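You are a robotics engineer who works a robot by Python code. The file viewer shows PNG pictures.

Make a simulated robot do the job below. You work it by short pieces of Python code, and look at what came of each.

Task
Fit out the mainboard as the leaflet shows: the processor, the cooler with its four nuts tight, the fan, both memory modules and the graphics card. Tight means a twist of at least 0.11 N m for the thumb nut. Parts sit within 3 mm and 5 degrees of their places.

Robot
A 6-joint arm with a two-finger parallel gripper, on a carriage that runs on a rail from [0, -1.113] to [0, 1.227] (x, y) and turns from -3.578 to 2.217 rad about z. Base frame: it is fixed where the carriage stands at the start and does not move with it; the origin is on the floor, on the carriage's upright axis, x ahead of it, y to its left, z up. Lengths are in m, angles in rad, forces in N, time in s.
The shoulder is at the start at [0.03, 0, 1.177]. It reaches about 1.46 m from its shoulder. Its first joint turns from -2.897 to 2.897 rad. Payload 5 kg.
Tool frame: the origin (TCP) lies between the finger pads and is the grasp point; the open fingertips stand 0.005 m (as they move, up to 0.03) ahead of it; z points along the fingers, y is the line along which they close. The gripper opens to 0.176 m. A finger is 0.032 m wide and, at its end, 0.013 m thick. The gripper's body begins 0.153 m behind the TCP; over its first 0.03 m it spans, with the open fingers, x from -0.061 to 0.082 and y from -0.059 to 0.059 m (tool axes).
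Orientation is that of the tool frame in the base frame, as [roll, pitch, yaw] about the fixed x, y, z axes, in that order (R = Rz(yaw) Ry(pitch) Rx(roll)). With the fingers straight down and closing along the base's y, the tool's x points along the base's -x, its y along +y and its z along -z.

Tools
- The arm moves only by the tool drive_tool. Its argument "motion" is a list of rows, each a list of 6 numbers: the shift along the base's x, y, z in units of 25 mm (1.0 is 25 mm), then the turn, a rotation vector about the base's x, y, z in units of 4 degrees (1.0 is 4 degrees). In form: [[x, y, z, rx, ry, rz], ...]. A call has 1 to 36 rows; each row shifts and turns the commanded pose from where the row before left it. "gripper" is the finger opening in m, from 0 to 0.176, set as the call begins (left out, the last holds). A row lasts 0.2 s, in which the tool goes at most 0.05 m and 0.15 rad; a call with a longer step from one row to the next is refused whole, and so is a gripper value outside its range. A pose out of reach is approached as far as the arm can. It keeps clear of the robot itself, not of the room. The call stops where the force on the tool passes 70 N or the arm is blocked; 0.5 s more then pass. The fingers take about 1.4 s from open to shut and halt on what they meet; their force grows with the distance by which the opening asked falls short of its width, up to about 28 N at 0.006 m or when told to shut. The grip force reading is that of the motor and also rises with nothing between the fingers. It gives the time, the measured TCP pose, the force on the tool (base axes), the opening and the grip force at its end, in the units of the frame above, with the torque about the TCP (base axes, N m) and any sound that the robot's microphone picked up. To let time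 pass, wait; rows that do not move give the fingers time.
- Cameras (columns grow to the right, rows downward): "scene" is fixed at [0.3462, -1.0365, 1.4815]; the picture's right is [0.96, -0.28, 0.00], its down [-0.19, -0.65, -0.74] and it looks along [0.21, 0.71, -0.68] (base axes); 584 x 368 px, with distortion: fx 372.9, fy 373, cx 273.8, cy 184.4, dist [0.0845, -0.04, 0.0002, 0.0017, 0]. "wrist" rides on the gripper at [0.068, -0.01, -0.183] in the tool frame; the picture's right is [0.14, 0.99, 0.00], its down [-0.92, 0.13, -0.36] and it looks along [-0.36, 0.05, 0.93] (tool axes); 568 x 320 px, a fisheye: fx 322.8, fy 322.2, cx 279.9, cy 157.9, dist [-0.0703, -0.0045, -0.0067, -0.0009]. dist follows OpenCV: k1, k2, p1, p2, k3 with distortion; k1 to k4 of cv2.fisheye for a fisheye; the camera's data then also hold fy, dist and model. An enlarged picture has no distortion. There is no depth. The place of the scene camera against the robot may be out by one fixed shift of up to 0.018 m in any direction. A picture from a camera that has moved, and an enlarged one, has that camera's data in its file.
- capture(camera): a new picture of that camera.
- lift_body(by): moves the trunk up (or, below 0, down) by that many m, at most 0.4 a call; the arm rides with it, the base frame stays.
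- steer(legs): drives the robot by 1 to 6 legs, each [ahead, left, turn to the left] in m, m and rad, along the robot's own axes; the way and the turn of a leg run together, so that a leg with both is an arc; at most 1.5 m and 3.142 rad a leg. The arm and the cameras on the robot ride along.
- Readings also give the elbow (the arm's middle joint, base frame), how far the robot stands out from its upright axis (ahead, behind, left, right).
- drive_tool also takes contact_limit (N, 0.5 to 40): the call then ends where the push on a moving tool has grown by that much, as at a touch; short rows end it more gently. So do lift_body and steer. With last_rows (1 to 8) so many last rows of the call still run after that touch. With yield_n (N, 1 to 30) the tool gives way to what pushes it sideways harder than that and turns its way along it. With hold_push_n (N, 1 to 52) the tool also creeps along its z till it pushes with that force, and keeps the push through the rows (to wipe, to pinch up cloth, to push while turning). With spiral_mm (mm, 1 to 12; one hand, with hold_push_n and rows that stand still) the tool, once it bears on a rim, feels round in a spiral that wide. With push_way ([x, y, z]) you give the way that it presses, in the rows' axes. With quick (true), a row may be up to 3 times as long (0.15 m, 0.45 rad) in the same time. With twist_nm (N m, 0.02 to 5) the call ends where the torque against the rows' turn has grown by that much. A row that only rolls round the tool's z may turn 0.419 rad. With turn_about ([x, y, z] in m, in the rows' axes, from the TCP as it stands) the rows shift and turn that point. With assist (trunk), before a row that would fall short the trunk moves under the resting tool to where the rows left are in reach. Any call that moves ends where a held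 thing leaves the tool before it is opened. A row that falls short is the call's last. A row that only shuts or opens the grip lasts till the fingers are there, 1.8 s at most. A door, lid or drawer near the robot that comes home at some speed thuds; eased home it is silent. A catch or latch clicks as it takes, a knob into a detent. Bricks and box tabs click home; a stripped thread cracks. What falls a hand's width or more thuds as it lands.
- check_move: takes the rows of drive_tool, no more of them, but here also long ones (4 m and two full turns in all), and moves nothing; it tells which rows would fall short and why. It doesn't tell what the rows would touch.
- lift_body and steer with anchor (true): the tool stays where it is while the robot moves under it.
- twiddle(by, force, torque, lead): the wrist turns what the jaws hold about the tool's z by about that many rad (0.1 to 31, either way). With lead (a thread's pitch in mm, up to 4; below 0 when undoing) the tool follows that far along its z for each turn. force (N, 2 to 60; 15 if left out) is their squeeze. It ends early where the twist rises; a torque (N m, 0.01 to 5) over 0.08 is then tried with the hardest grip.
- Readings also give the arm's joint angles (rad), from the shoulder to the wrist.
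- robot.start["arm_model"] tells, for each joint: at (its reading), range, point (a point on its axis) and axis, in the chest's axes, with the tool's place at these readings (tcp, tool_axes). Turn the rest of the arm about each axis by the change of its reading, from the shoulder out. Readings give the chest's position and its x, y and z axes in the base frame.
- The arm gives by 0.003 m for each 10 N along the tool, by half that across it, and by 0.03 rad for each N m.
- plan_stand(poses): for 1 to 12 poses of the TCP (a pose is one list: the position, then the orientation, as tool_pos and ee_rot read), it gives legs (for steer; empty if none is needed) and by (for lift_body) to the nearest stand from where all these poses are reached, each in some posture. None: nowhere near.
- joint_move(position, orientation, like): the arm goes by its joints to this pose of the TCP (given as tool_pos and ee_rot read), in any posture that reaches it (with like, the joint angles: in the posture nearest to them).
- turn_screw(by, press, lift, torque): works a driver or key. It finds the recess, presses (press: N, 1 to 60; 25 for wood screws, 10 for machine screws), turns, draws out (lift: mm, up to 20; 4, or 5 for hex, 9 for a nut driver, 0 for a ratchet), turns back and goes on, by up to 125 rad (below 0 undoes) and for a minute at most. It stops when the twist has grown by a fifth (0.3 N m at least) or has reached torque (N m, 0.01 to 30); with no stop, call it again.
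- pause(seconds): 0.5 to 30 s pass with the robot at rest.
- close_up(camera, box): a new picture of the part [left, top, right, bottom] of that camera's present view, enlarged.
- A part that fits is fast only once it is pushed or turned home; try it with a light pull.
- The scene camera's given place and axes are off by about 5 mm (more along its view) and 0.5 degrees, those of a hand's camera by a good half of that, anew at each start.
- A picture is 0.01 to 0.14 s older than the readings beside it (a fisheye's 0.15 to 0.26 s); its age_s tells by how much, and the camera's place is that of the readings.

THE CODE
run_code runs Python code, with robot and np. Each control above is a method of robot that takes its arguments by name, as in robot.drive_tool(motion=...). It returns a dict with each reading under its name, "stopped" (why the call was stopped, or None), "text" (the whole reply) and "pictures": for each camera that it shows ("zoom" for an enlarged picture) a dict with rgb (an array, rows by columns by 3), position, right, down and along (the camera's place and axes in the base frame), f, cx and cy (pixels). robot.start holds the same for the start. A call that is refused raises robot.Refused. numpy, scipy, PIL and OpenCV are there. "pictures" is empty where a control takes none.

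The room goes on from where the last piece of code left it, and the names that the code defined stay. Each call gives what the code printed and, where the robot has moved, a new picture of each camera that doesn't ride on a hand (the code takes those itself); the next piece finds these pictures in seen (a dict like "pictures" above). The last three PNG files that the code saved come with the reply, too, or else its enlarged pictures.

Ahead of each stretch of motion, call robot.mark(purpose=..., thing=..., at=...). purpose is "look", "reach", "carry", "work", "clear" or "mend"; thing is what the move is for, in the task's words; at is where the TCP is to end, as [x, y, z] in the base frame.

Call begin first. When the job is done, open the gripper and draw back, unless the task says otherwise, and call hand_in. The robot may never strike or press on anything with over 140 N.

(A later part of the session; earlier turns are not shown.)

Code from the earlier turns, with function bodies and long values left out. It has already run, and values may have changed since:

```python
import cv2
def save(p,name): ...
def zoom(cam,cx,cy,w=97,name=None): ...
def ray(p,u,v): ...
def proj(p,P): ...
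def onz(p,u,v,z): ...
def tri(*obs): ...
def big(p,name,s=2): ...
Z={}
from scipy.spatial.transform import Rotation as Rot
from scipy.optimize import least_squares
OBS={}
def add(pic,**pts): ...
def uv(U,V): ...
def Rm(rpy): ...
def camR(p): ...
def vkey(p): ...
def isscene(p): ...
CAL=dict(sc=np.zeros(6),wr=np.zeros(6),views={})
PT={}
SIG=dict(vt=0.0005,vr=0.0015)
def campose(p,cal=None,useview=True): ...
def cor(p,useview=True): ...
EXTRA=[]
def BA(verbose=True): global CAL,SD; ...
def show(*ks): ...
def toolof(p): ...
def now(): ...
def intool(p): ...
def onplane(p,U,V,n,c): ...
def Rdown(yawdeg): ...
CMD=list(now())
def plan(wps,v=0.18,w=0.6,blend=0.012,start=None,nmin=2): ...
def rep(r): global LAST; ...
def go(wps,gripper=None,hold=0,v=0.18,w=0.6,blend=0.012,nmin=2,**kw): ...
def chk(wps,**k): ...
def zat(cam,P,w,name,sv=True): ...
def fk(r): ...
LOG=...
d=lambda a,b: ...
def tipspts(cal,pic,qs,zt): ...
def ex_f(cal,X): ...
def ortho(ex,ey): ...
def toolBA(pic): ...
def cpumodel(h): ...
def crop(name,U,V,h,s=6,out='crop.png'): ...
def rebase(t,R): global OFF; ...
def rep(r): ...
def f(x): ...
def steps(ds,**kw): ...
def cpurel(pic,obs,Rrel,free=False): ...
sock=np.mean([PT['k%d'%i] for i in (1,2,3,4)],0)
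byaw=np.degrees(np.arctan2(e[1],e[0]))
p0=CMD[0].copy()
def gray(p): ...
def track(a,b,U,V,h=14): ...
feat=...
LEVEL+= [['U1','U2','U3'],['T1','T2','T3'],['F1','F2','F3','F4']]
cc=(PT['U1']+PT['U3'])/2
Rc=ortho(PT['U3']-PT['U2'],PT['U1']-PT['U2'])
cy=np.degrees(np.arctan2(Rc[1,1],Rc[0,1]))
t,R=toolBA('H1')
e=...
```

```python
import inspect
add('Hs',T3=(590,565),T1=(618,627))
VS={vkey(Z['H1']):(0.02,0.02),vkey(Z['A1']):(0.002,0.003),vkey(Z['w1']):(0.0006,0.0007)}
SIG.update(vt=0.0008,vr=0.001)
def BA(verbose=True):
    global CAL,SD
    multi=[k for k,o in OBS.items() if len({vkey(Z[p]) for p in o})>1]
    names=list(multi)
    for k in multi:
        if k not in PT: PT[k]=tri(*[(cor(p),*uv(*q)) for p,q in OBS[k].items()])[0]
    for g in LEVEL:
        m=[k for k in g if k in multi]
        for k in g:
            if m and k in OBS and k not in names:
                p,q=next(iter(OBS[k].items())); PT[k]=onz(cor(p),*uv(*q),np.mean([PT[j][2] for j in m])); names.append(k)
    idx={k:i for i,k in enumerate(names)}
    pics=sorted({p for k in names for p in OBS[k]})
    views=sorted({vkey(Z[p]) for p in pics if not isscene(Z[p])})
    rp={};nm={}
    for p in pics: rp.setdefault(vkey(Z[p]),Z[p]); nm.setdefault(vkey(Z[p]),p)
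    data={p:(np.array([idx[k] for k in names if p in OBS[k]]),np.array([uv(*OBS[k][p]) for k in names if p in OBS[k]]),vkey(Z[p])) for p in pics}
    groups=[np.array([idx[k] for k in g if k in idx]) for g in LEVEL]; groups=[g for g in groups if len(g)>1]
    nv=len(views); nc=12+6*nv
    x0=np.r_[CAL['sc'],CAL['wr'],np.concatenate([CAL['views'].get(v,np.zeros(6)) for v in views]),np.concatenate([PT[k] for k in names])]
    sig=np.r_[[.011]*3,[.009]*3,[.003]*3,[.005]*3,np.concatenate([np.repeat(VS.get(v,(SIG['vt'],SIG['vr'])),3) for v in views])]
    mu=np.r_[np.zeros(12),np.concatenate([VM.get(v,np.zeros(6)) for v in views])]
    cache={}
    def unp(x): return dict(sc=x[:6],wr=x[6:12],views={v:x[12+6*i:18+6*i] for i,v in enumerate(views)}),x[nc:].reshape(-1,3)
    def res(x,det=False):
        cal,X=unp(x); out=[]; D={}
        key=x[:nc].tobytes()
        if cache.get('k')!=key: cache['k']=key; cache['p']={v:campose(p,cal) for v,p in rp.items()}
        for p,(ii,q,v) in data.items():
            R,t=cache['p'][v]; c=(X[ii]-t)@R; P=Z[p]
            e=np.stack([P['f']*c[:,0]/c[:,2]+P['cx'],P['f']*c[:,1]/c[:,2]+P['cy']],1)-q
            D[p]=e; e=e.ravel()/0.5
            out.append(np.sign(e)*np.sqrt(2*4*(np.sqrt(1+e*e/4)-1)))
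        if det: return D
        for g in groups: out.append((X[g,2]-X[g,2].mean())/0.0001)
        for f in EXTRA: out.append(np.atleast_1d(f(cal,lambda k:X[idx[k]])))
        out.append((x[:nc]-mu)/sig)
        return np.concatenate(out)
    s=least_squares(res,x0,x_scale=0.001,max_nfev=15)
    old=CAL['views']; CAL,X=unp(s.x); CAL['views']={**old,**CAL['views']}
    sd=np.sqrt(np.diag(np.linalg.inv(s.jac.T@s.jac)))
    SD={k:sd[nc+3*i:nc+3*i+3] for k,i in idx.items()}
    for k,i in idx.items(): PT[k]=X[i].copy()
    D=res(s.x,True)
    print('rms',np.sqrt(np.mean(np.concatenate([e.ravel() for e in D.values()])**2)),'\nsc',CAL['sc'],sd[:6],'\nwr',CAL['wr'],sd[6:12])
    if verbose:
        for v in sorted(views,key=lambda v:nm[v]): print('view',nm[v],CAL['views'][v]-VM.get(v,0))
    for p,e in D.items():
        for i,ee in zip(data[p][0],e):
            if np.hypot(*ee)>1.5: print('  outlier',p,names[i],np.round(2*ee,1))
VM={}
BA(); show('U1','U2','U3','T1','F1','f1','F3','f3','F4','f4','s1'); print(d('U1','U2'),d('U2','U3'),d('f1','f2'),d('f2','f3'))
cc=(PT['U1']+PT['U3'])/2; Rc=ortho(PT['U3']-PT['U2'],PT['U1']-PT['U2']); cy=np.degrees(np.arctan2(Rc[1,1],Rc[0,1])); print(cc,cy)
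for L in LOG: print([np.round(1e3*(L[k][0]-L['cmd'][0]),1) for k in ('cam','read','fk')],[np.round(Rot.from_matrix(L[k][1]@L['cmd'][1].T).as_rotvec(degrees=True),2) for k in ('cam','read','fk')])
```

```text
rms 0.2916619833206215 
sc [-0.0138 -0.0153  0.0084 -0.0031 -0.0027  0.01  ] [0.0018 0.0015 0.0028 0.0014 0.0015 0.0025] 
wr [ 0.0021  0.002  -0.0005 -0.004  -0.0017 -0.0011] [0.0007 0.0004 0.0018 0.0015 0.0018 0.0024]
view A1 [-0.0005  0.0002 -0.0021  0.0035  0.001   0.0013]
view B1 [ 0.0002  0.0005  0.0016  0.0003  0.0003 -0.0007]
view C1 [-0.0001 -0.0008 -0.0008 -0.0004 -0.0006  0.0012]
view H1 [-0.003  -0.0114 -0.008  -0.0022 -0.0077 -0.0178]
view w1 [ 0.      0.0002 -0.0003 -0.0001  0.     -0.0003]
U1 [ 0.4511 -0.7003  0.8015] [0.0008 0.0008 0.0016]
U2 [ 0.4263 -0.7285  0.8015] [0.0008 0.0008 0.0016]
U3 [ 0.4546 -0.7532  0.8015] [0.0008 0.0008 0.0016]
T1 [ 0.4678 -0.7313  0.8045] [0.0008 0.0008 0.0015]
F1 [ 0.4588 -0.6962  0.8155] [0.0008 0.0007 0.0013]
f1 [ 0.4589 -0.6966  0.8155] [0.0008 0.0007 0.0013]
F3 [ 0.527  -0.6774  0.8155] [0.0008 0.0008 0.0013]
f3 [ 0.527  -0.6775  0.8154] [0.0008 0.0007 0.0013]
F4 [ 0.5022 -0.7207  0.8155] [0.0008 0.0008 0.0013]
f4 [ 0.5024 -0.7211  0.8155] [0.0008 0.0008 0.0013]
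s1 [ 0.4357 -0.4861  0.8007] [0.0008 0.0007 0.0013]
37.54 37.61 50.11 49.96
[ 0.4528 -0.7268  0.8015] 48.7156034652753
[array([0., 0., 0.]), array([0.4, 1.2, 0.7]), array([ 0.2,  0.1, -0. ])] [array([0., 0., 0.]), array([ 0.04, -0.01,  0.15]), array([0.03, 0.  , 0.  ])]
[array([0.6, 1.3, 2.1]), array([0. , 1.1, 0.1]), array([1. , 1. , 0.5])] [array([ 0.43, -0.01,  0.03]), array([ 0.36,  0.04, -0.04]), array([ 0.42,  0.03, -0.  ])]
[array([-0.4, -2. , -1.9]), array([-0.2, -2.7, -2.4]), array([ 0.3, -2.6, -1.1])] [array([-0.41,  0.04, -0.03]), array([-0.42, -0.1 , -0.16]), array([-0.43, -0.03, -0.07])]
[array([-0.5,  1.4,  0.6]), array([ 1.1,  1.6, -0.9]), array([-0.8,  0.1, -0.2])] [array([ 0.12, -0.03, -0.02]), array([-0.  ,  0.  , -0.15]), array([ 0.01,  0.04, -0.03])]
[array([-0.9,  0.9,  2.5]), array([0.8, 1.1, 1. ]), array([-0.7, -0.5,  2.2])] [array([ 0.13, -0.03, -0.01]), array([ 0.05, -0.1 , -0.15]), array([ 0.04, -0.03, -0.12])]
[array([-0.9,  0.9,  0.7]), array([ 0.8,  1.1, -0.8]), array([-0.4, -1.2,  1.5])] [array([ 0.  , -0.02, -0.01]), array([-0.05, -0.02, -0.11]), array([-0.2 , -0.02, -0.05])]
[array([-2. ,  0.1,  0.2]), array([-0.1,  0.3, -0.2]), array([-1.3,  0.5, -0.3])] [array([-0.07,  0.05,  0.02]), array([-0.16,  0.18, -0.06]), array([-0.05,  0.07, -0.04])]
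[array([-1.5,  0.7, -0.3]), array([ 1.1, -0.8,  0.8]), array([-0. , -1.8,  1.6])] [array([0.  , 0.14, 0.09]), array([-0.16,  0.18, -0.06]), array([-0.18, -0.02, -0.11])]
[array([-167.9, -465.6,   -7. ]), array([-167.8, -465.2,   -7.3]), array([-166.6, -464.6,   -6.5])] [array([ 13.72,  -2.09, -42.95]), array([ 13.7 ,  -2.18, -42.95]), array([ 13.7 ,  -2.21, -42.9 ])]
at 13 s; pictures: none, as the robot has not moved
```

```python
def fused(L=None):
    L=L or LOG[-1]
    return np.mean([L[k][0] for k in ('cam','read','fk')],0),Rot.from_matrix([L[k][1] for k in ('cam','read','fk')]).mean(weights=[2,1,2]).as_matrix()
def rep(r):
    global LAST
    LAST=r
    LOG.append(dict(cam=now(),read=(np.array(r['tool_pos']),Rm(r['ee_rot'])),fk=fk(r),cmd=tuple(CMD),r={k:v for k,v in r.items() if k!='pictures'}))
    p,R=fused(); L=LOG[-1]
    print('t',r.get('time_s'),'| pos',p,'err mm',np.round((p-CMD[0])*1e3,1),'deg',np.round(np.degrees(Rot.from_matrix(R@CMD[1].T).as_rotvec()),2),'spread',np.round(1e3*np.ptp([L[k][0] for k in ('cam','read','fk')],axis=0),1),'| F',r.get('force'),'T',r.get('torque'),'w',r.get('width'),r.get('gripper_force'),'q6',r['joint angles'][-1])
    known={'text','time_s','tool_pos','ee_rot','force','torque','width','gripper_force','joint angles','elbow','trunk travel left (down, up)','robot x, y, heading','stands out','chest position','chest axes','pictures',"joints allow a turn about the tool's z of"}
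    ex={k:v for k,v in r.items() if k not in known and v is not None and not k.startswith('stopped in')}
    if ex: print('   ',ex)
    if abs(r['chest position'][2]-1.1767)>.001: print('   chest',r['chest position'])
def afterstop(r,c0,end):
    p,R=fused()
    dv=end[0]-c0[0]
    if "row's line" in r['stopped'] and np.linalg.norm(dv)>1e-4 and Rot.from_matrix(end[1]@c0[1].T).magnitude()<0.02:
        if abs(dv[2])>0.9*np.linalg.norm(dv) and np.linalg.norm(p[:2]-end[0][:2])<0.003: CMD[:]=[np.r_[end[0][:2],p[2]],end[1]]
        else: u=dv/np.linalg.norm(dv); CMD[:]=[c0[0]+u*((p-c0[0])@u),end[1]]
    else: CMD[:]=[p,R]
def go(wps,gripper=None,hold=0,v=0.18,w=0.6,blend=0.012,nmin=2,pre=0,**kw):
    c0=list(CMD); rows,end=plan(wps,v,w,blend,nmin=nmin); rows=[[0.]*6]*pre+rows+[[0.]*6]*hold
    if gripper is not None: kw['gripper']=gripper
    for i in range(0,len(rows),36):
        r=robot.drive_tool(motion=rows[i:i+36],**kw)
        if r['stopped']: break
    CMD[:]=end; rep(r)
    if r['stopped']: afterstop(r,c0,end)
    return r
def steps(ds,**kw):
    rows=[]; c0=list(CMD)
    for d_ in ds:
        d_=np.r_[d_,np.zeros(6-len(d_))]; rows.append(list(map(float,np.r_[d_[:3]/0.025,np.degrees(d_[3:])/4])))
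        CMD[:]=[CMD[0]+d_[:3],Rot.from_rotvec(d_[3:]).as_matrix()@CMD[1]]
    try: r=robot.drive_tool(motion=rows,**kw)
    except robot.Refused: CMD[:]=c0; raise
    rep(r)
    if r['stopped']: afterstop(r,c0,list(CMD))
    return r
def mark(purpose,thing,at): robot.mark(purpose=purpose,thing=thing,at=[round(float(a),4) for a in at])
O=np.zeros(3)
CMD[:]=fused()
mark('mend','processor',cc+[0,0,.0277])
r=go([(cc+[0,0,.06],Rdown(cy)),(cc+[0,0,.0355],None)],gripper=0.0335,v=0.10,hold=2)
def hand(name,sv=True):
    Z[name]=zoom('wrist',276,140,80)
    if sv: big(Z[name],name+'.png')
hand('I1'); zat('scene',cc+[0,0,.01],50,'Is');
```

```text
t 15.0 | pos [ 0.4518 -0.7267  0.8376] err mm [-1.   0.1  0.6] deg [-0.01 -0.04  0.17] spread [1.  0.9 1.2] | F [-0.5, -1.0, 0.1] T [0.0, 0.0, -0.01] w 0.0335 0.0 q6 -1.897
    {'mean force': [0.08, -0.17, -0.14]}
at 15 s; pictures: scene, I1.png, Is.png
```

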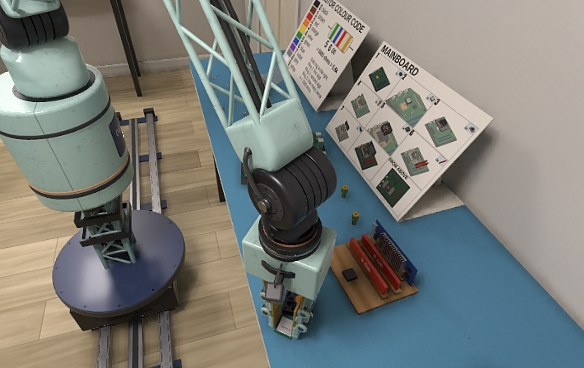

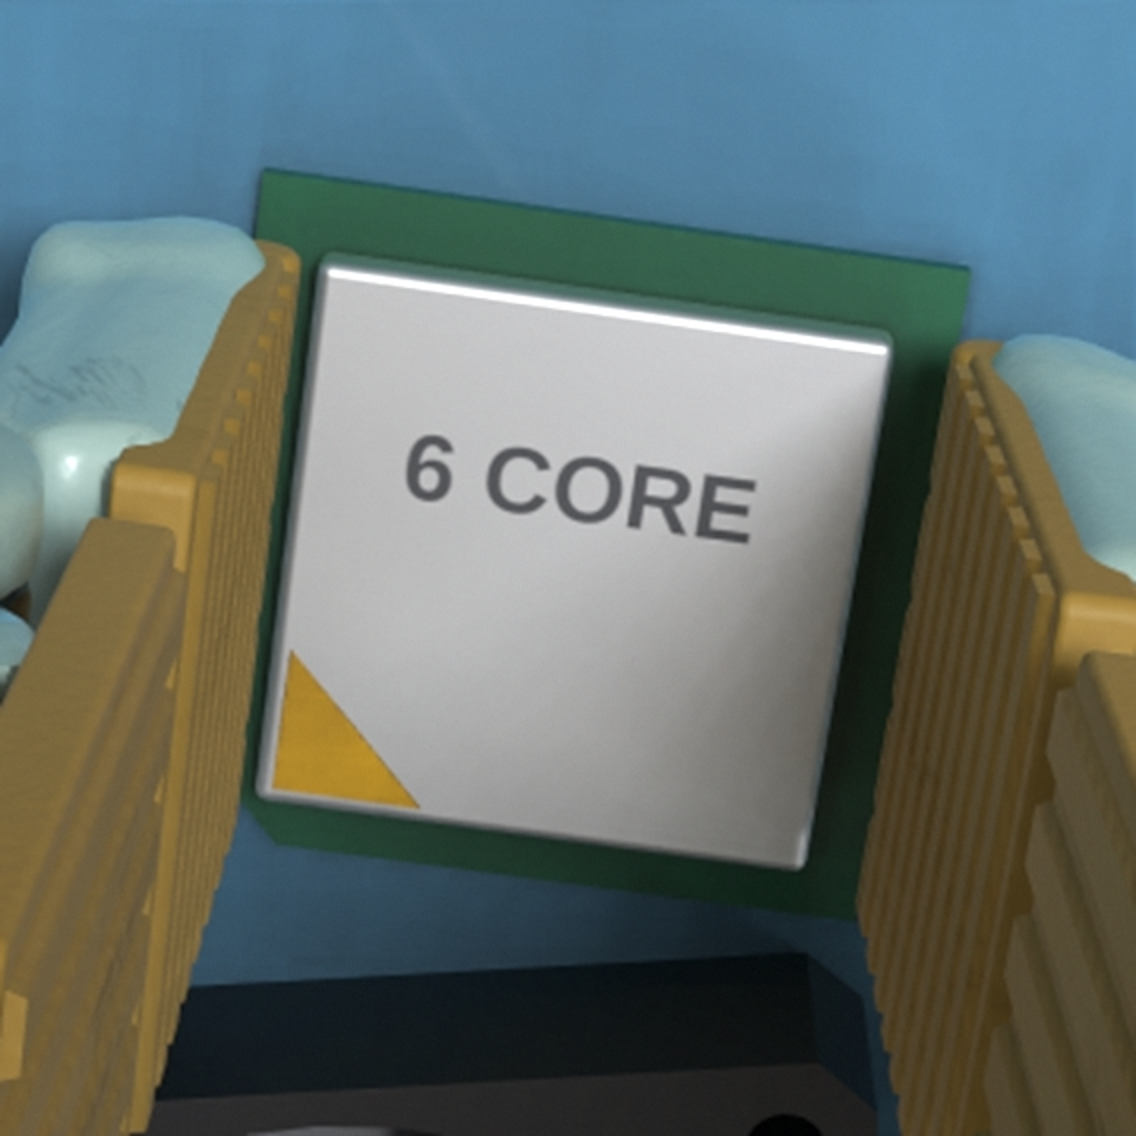

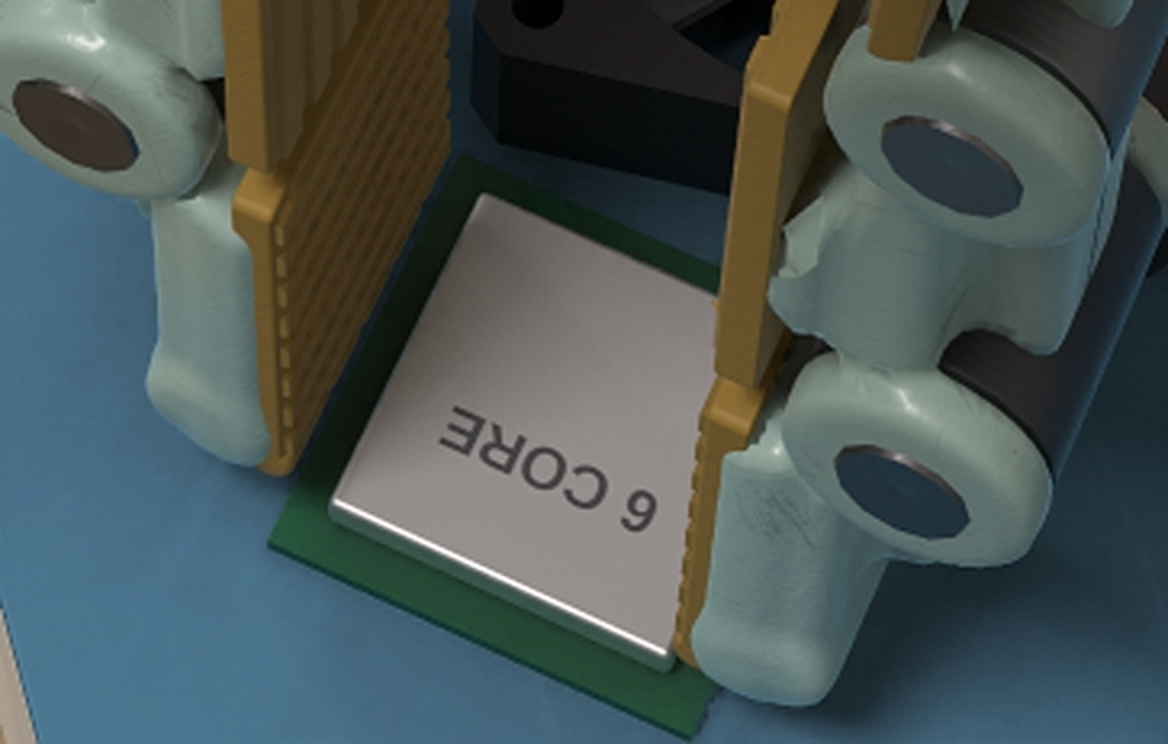

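```python
def regview(pic,L=None,sig=(0.0006,0.0008)):
    t,R=toolof(Z[pic]); p,Q=fused(L); k=vkey(Z[pic]); VM[k]=np.r_[p-t,Rot.from_matrix(Q@R.T).as_rotvec()]; VS[k]=sig; CAL['views'].setdefault(k,VM[k].copy())
regview('I1')
ob=dict(u3=(264,168),u2=(971,268),tr1=(291,649),tr2=(273,786),tr3=(420,807))
x=cpurel('I1',ob,np.array([[0,-1,0],[-1,0,0],[0,0,-1.]]))
add('I1',U3=ob['u3'],U2=ob['u2'],T1=ob['tr1'],T2=ob['tr2'],T3=ob['tr3'])
add('Is',U2=(267,542),U1=(464,152),U3=(691,735))
BA()
t,R=toolBA('I1'); cc=(PT['U1']+PT['U3'])/2; print(R.T@(cc-t))
for a,b in [((951,347),(294,470)),((857,905),(452,150))]:
    X,e=tri((cor('I1'),*uv(*a)),(cor('Is'),*uv(*b))); print('tip corner in tool',R.T@(X-t),e)
print(tipspts(CAL,'I1',[(302,255),(241,812),(951,347),(857,905)],0.028))
```

```text
[-0.     -0.0009  0.0341  0.0036  0.     -0.0001] [ 0.6  0.4 -0.7  0.6 -0.5 -1.   0.   0.3  0.6 -0.4  0.  -0.1]
rms 0.2998996771402977 
sc [-0.0136 -0.0151  0.0085 -0.0034 -0.0024  0.0098] [0.0016 0.0013 0.0025 0.0013 0.0015 0.0024] 
wr [ 0.002   0.0021 -0.0002 -0.0036 -0.0019 -0.0009] [0.0007 0.0004 0.0015 0.0014 0.0018 0.0023]
view A1 [-0.0005  0.     -0.0018  0.0036  0.0013  0.0015]
view B1 [ 0.0002  0.0004  0.0018  0.0003  0.0003 -0.0007]
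view C1 [-0.0001 -0.0009 -0.0005 -0.0003 -0.0006  0.0012]
view H1 [-0.004  -0.0124 -0.0078  0.007  -0.0176 -0.0206]
view I1 [ 0.      0.0002 -0.0004 -0.     -0.      0.    ]
view w1 [ 0.      0.0001 -0.0002 -0.0001  0.     -0.0004]
[-0.0004 -0.0009  0.0355]
tip corner in tool [0.0166 0.0164 0.0251] [0.0, 0.0]
tip corner in tool [-0.0154  0.0169  0.0278] [0.0, 0.0]
[[ 0.016  -0.0168  0.028 ]
 [-0.0147 -0.0166  0.028 ]
 [ 0.0158  0.0168  0.028 ]
 [-0.0155  0.0169  0.028 ]]
at 15 s; pictures: none, as the robot has not moved
```

```python
R=CMD[1]
r=steps([R@[-.0002,-.0006,.002],R@[0,-.0003,.002],R@[0,0,.001]]+[R@[0,0,.0004]]*10,contact_limit=2.0)
hand('J1'); zat('scene',cc+[0,0,.01],50,'Js');
```

```text
t 17.6 | pos [ 0.4535 -0.7276  0.83  ] err mm [-0.1 -0.4  2. ] deg [-0.06 -0.05  0.15] spread [1.5 0.1 1.1] | F [0.0, -0.8, -1.0] T [-0.01, 0.01, 0.01] w 0.0342 1.4 q6 -1.897
    {'stopped': "stopped in row 10: the force on the tool changed by as much as was asked; the commanded pose now lies on the row's line, as far along as the tool got"}
at 18 s; pictures: scene, J1.png, Js.png
```

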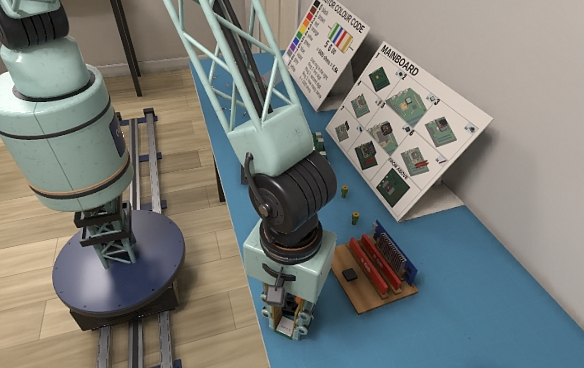

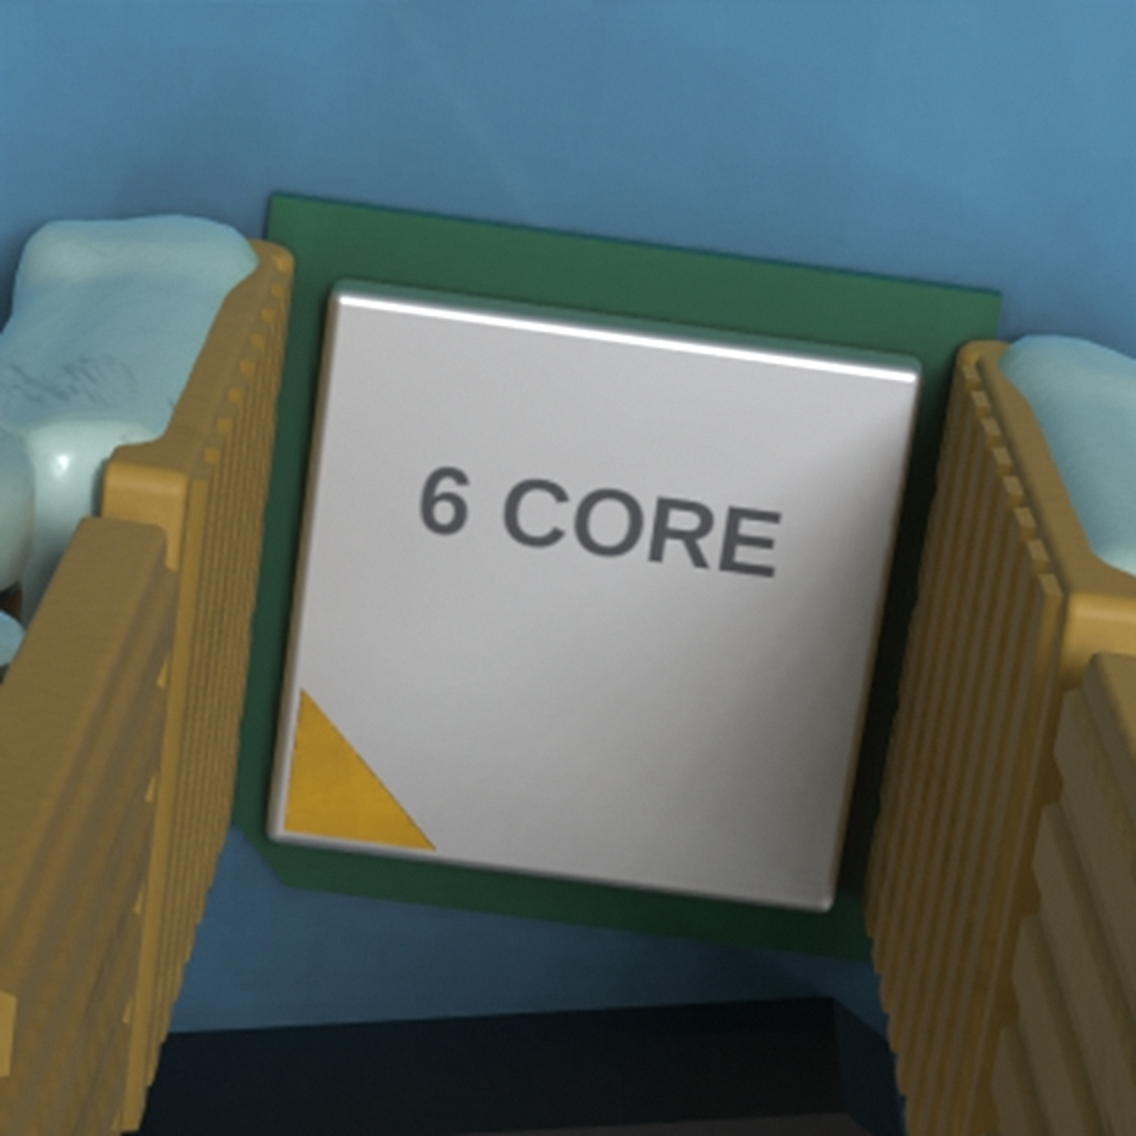

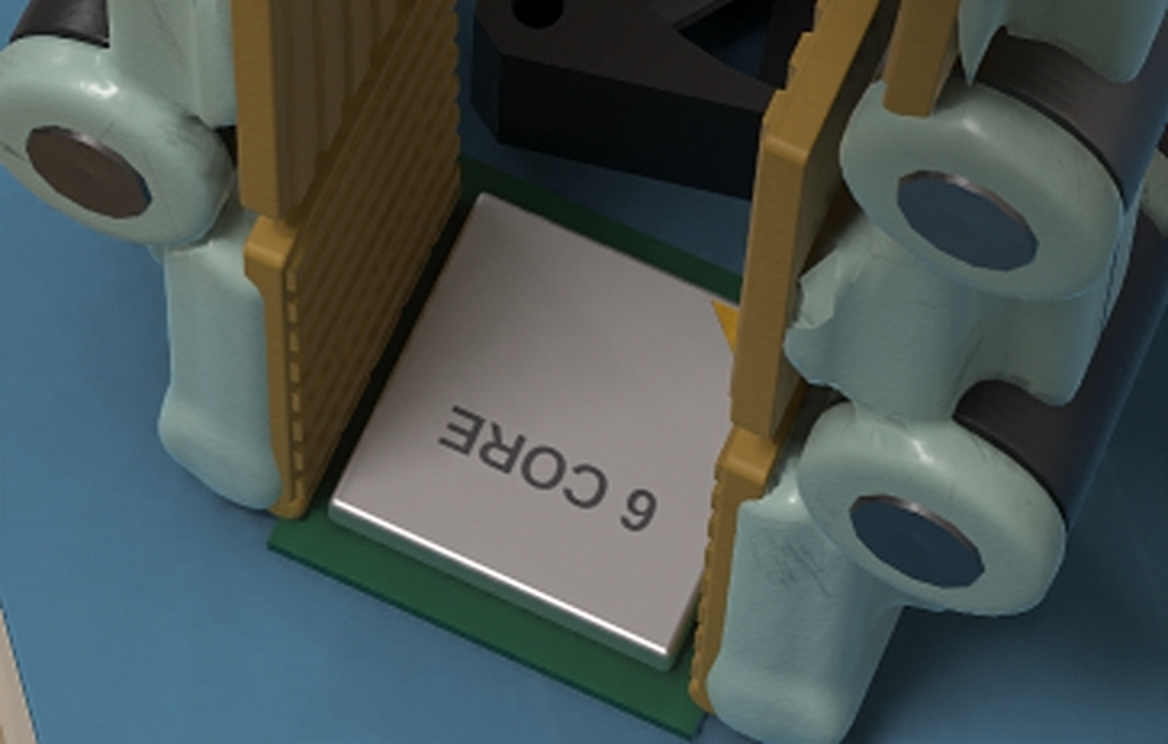

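```python
x=cpurel('J1',dict(u3=(271,193),u2=(1003,293),tr1=(301,688),tr2=(285,829),tr3=(437,851)),np.array([[0,-1,0],[-1,0,0],[0,0,-1.]]))
r=steps([O]*4,gripper=0.028)
hand('K1'); zat('scene',cc+[0,0,.01],50,'Ks');
feat=dict(Ltip=(250,265),Rtip=(1000,365),txt6=(445,500),txtE=(755,542),tri=(310,705),u3=(290,190),u2=(985,285),fan=(833,1000))
for k,q in feat.items(): print(k,track('J1','K1',*q))
```

```text
[ 0.0005  0.0001  0.0269 -0.0016 -0.     -0.    ] [ 0.5  0.  -0.3  0.6  0.1 -0.7 -0.4  0.6  0.1 -0.7 -0.  -0. ]
t 18.7 | pos [ 0.4531 -0.7274  0.8308] err mm [-0.5 -0.1  0.7] deg [-0.01 -0.    0.17] spread [0.3 0.8 1.2] | F [0.1, 0.5, 2.2] T [0.0, -0.06, 0.0] w 0.0305 8.9 q6 -1.897
    {'mean force': [-0.24, 0.16, 1.15]}
Ltip (array([2.12, 0.38], dtype=float32), 1.0)
Rtip (array([-2.06, -0.18], dtype=float32), 0.98)
txt6 (array([-0.13, -0.23], dtype=float32), 1.0)
txtE (array([-0.17, -0.18], dtype=float32), 1.0)
tri (array([-0.07, -0.24], dtype=float32), 0.97)
u3 (array([-0.01, -0.11], dtype=float32), 0.99)
u2 (array([-0.17, -0.12], dtype=float32), 0.99)
fan (array([-1.4 , -0.99], dtype=float32), 0.83)
at 19 s; pictures: scene, K1.png, Ks.png
```

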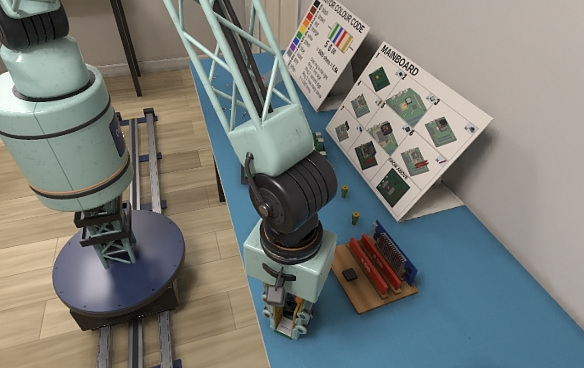

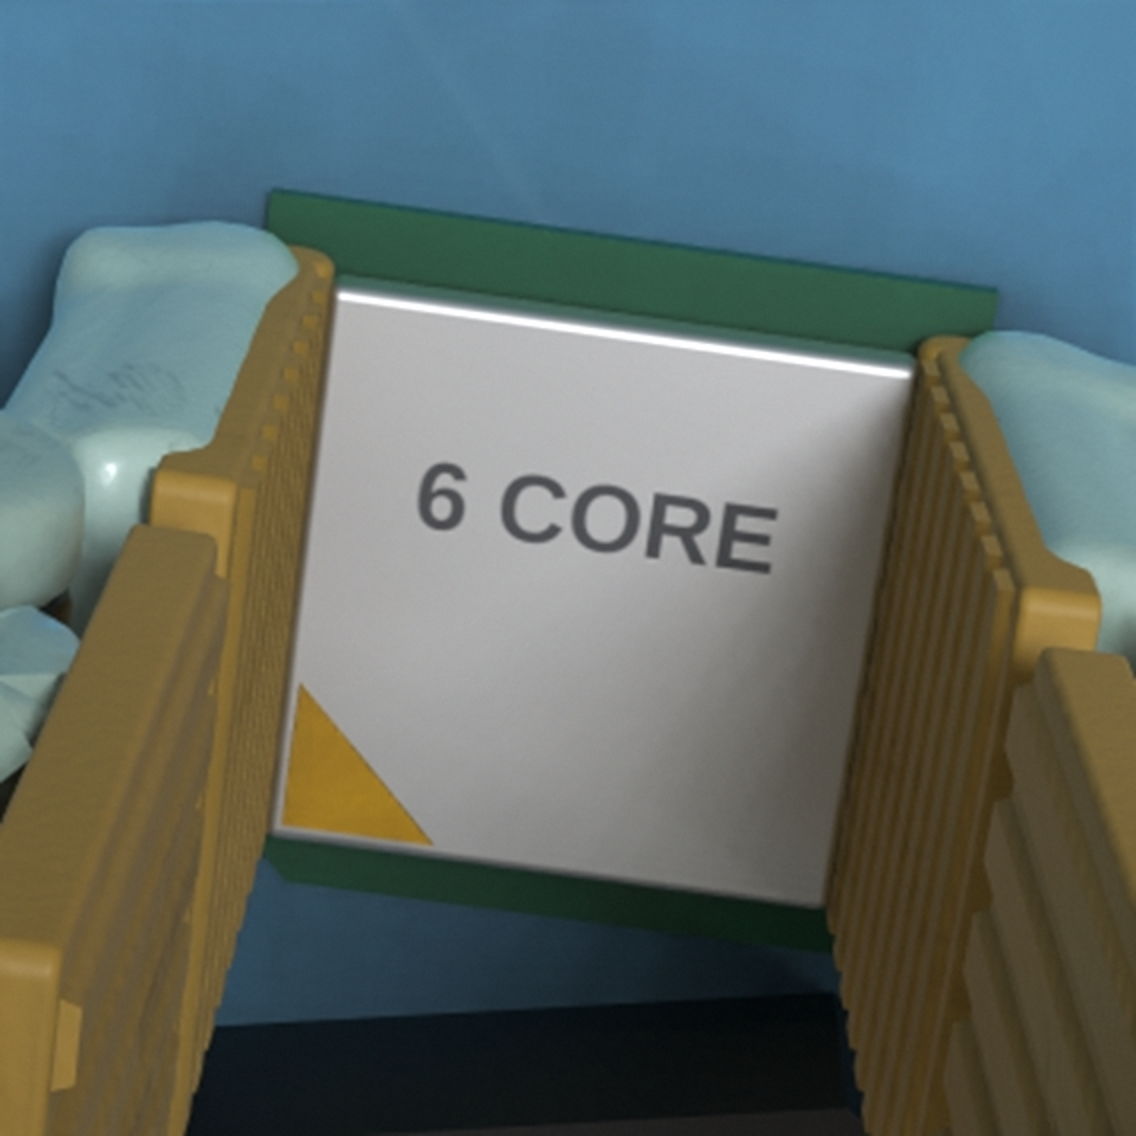

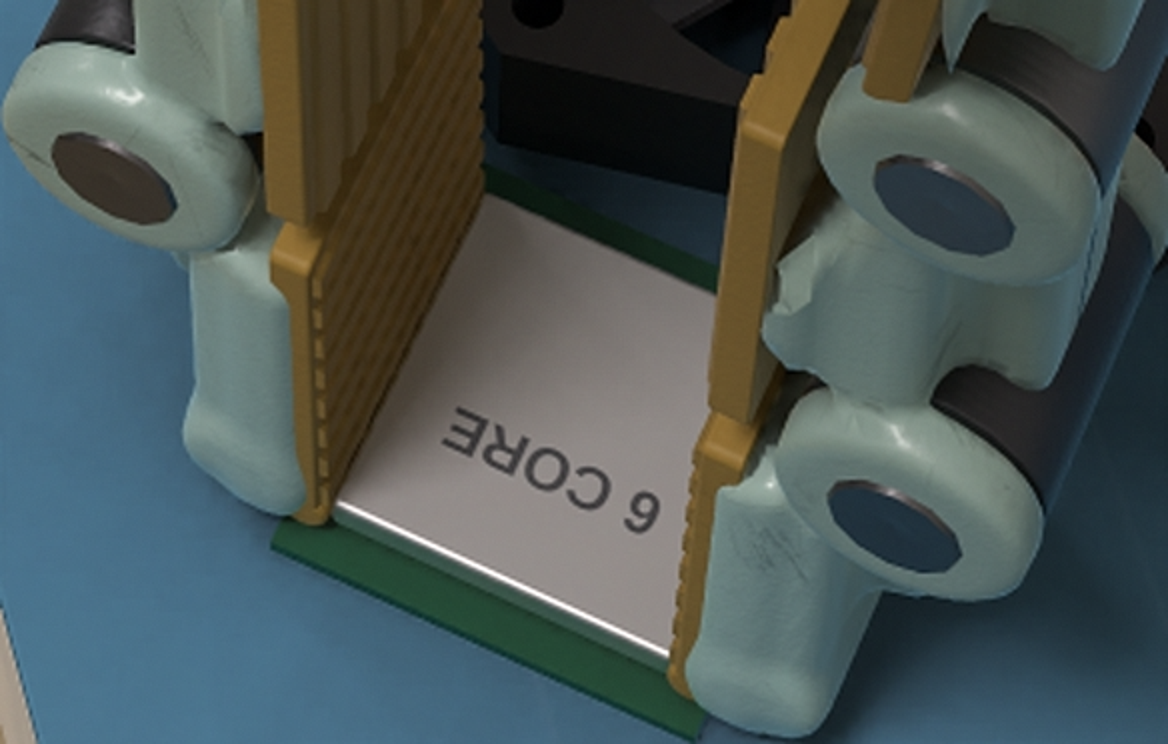

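```python
mark('carry','processor',sock+[0,0,.028])
r=steps([[0,0,.001],[0,0,.002],[0,0,.002],[0,0,.001],O])
hand('L1'); zat('scene',cc+[0,0,.01],50,'Ls');
for k,q in feat.items(): print(k,track('K1','L1',*q))
```

```text
t 19.9 | pos [ 0.4519 -0.7276  0.8363] err mm [-1.7 -0.3  0.2] deg [-0.02  0.02  0.09] spread [2.8 0.4 0.6] | F [0.9, 0.3, -1.3] T [0.03, 0.0, 0.04] w 0.0305 8.8 q6 -1.895
Ltip (array([-0., -0.], dtype=float32), 0.99)
Rtip (array([ 0.01, -0.  ], dtype=float32), 1.0)
txt6 (array([-0., -0.], dtype=float32), 1.0)
txtE (array([-0.,  0.], dtype=float32), 1.0)
tri (array([-0.  ,  0.01], dtype=float32), 1.0)
u3 (array([0.4 , 0.01], dtype=float32), 0.96)
u2 (array([-0.23,  0.01], dtype=float32), 0.97)
fan (array([-0.36, -1.96], dtype=float32), 0.99)
at 20 s; pictures: scene, L1.png, Ls.png
```

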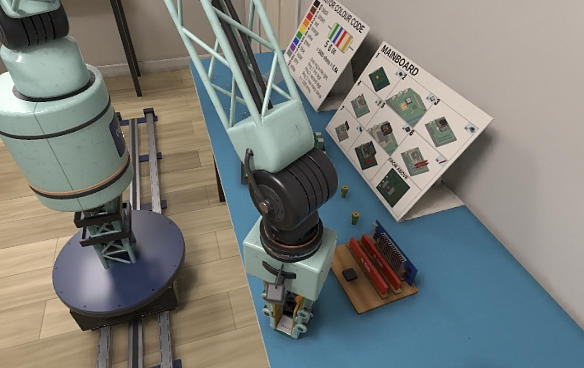

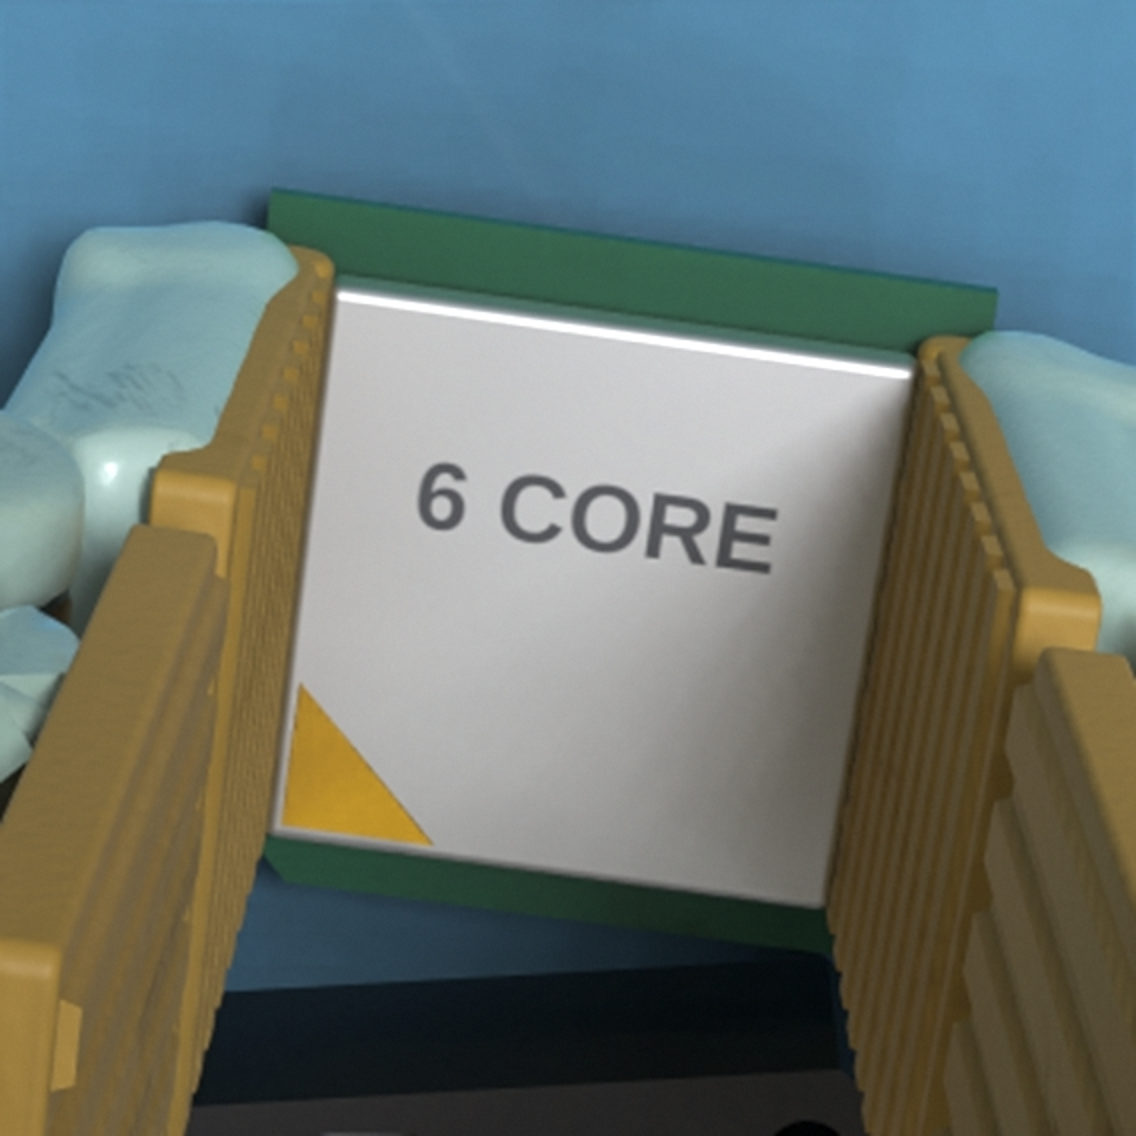

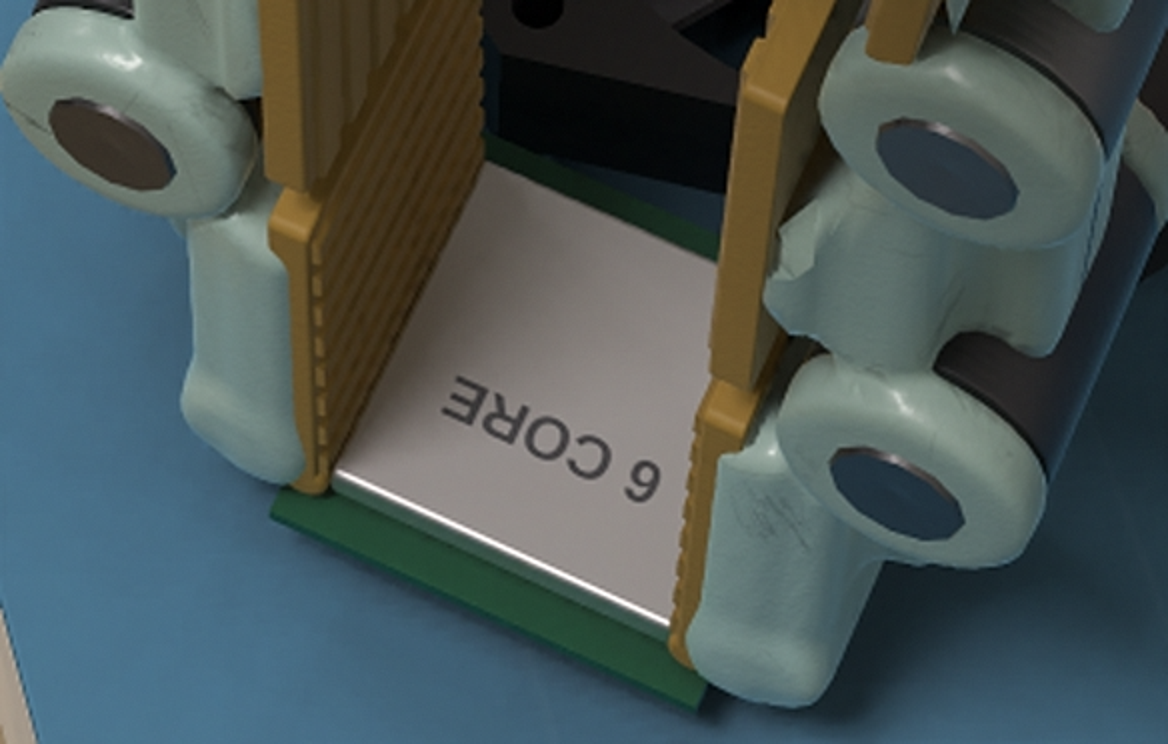

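```python
sock=np.mean([PT['k%d'%i] for i in (1,2,3,4)],0)
e=PT['g2']-PT['g1']+PT['g3']-PT['g4']+PT['scr1']-PT['scr2']; byaw=np.degrees(np.arctan2(e[1],e[0])); print(sock,byaw)
p0=CMD[0].copy()
r=go([([p0[0],p0[1],.875],None),([p0[0]+.02,p0[1]+.06,.897],Rdown(cy+3)),([sock[0],sock[1],.897],Rdown(90+byaw))],v=0.13,hold=2)
Z['M']=robot.capture(camera='wrist')['pictures']['wrist']; big(Z['M'],'M.png'); regview('M')
Z['M1']=zoom('wrist',272,125,200); big(Z['M1'],'M1.png')
hand('M2',False)
zat('scene',sock+[0,0,.02],70,'Ms');
for k in ['txt6','txtE','tri']: print(k,track('K1','M2',*feat[k]))
```

```text
[ 0.6335 -0.218   0.8289] -12.908738658768865
t 25.4 | pos [ 0.6325 -0.2177  0.8974] err mm [-1.   0.4  0.4] deg [-0.06  0.23 -0.01] spread [1.3 1.4 0.6] | F [-0.2, -0.1, -0.4] T [-0.04, 0.0, -0.01] w 0.0305 8.5 q6 -1.681
    {'mean force': [0.22, 0.2, -0.27]}
txt6 (array([ 0.  , -0.01], dtype=float32), 1.0)
txtE (array([-0.01, -0.01], dtype=float32), 0.99)
tri (array([0.03, 0.04], dtype=float32), 0.95)
at 25 s; pictures: scene, M.png, M1.png, Ms.png
```

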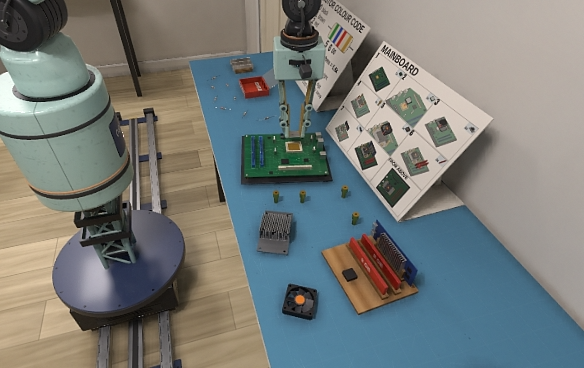

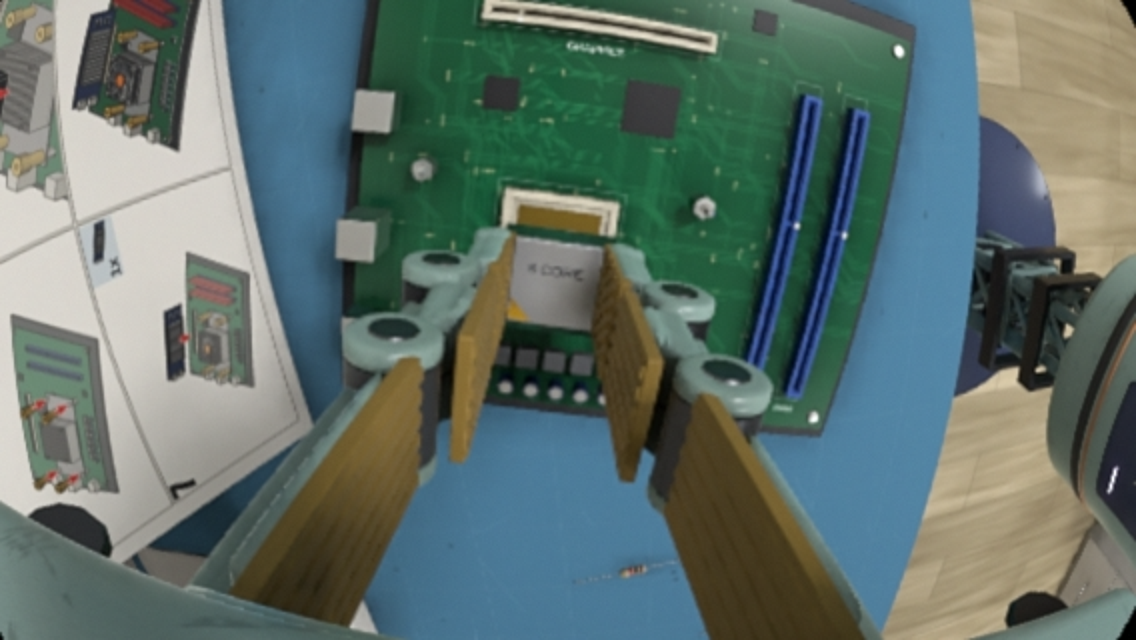

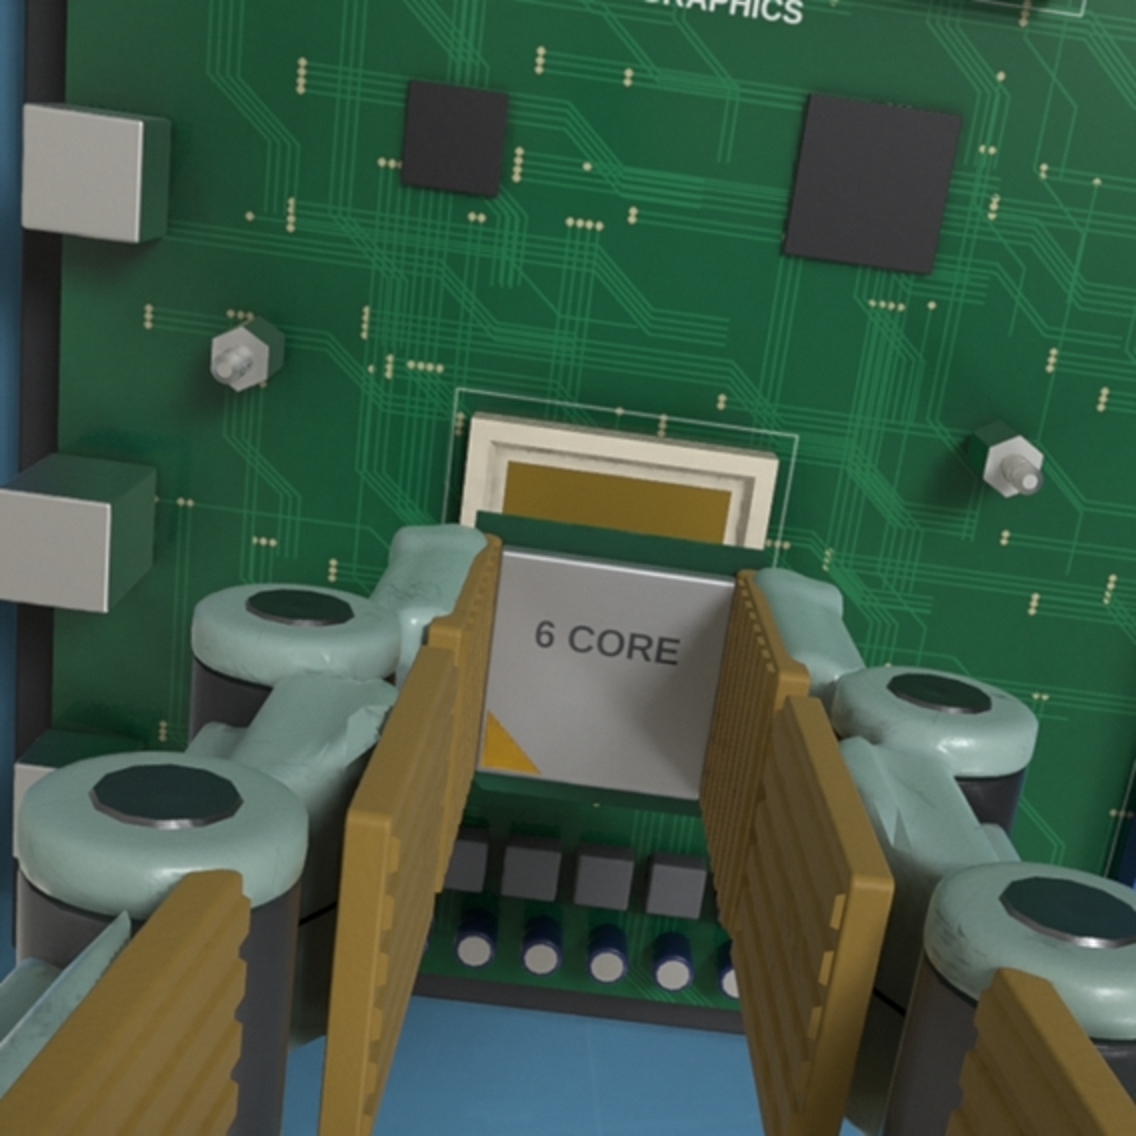

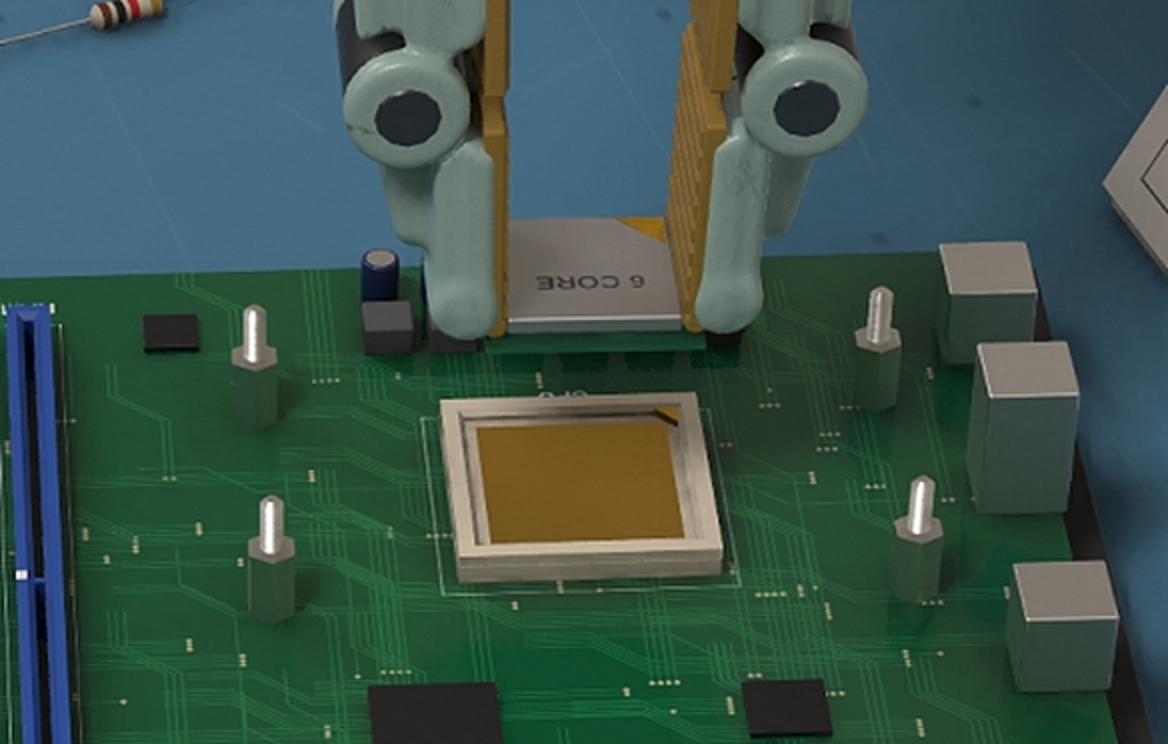

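```python
Z['M3']=zoom('wrist',280,105,80); big(Z['M3'],'M3.png')
Z['M4']=zoom('wrist',405,122,190); big(Z['M4'],'M4.png')
Z['M5']=robot.close_up(camera='wrist',box=[230,0,370,70])['pictures']['zoom']; big(Z['M5'],'M5.png')
Z['M6']=zoom('wrist',205,80,95); Z['M7']=zoom('wrist',350,90,95)
```

```text
at 25 s; pictures: M3.png, M4.png, M5.png
```

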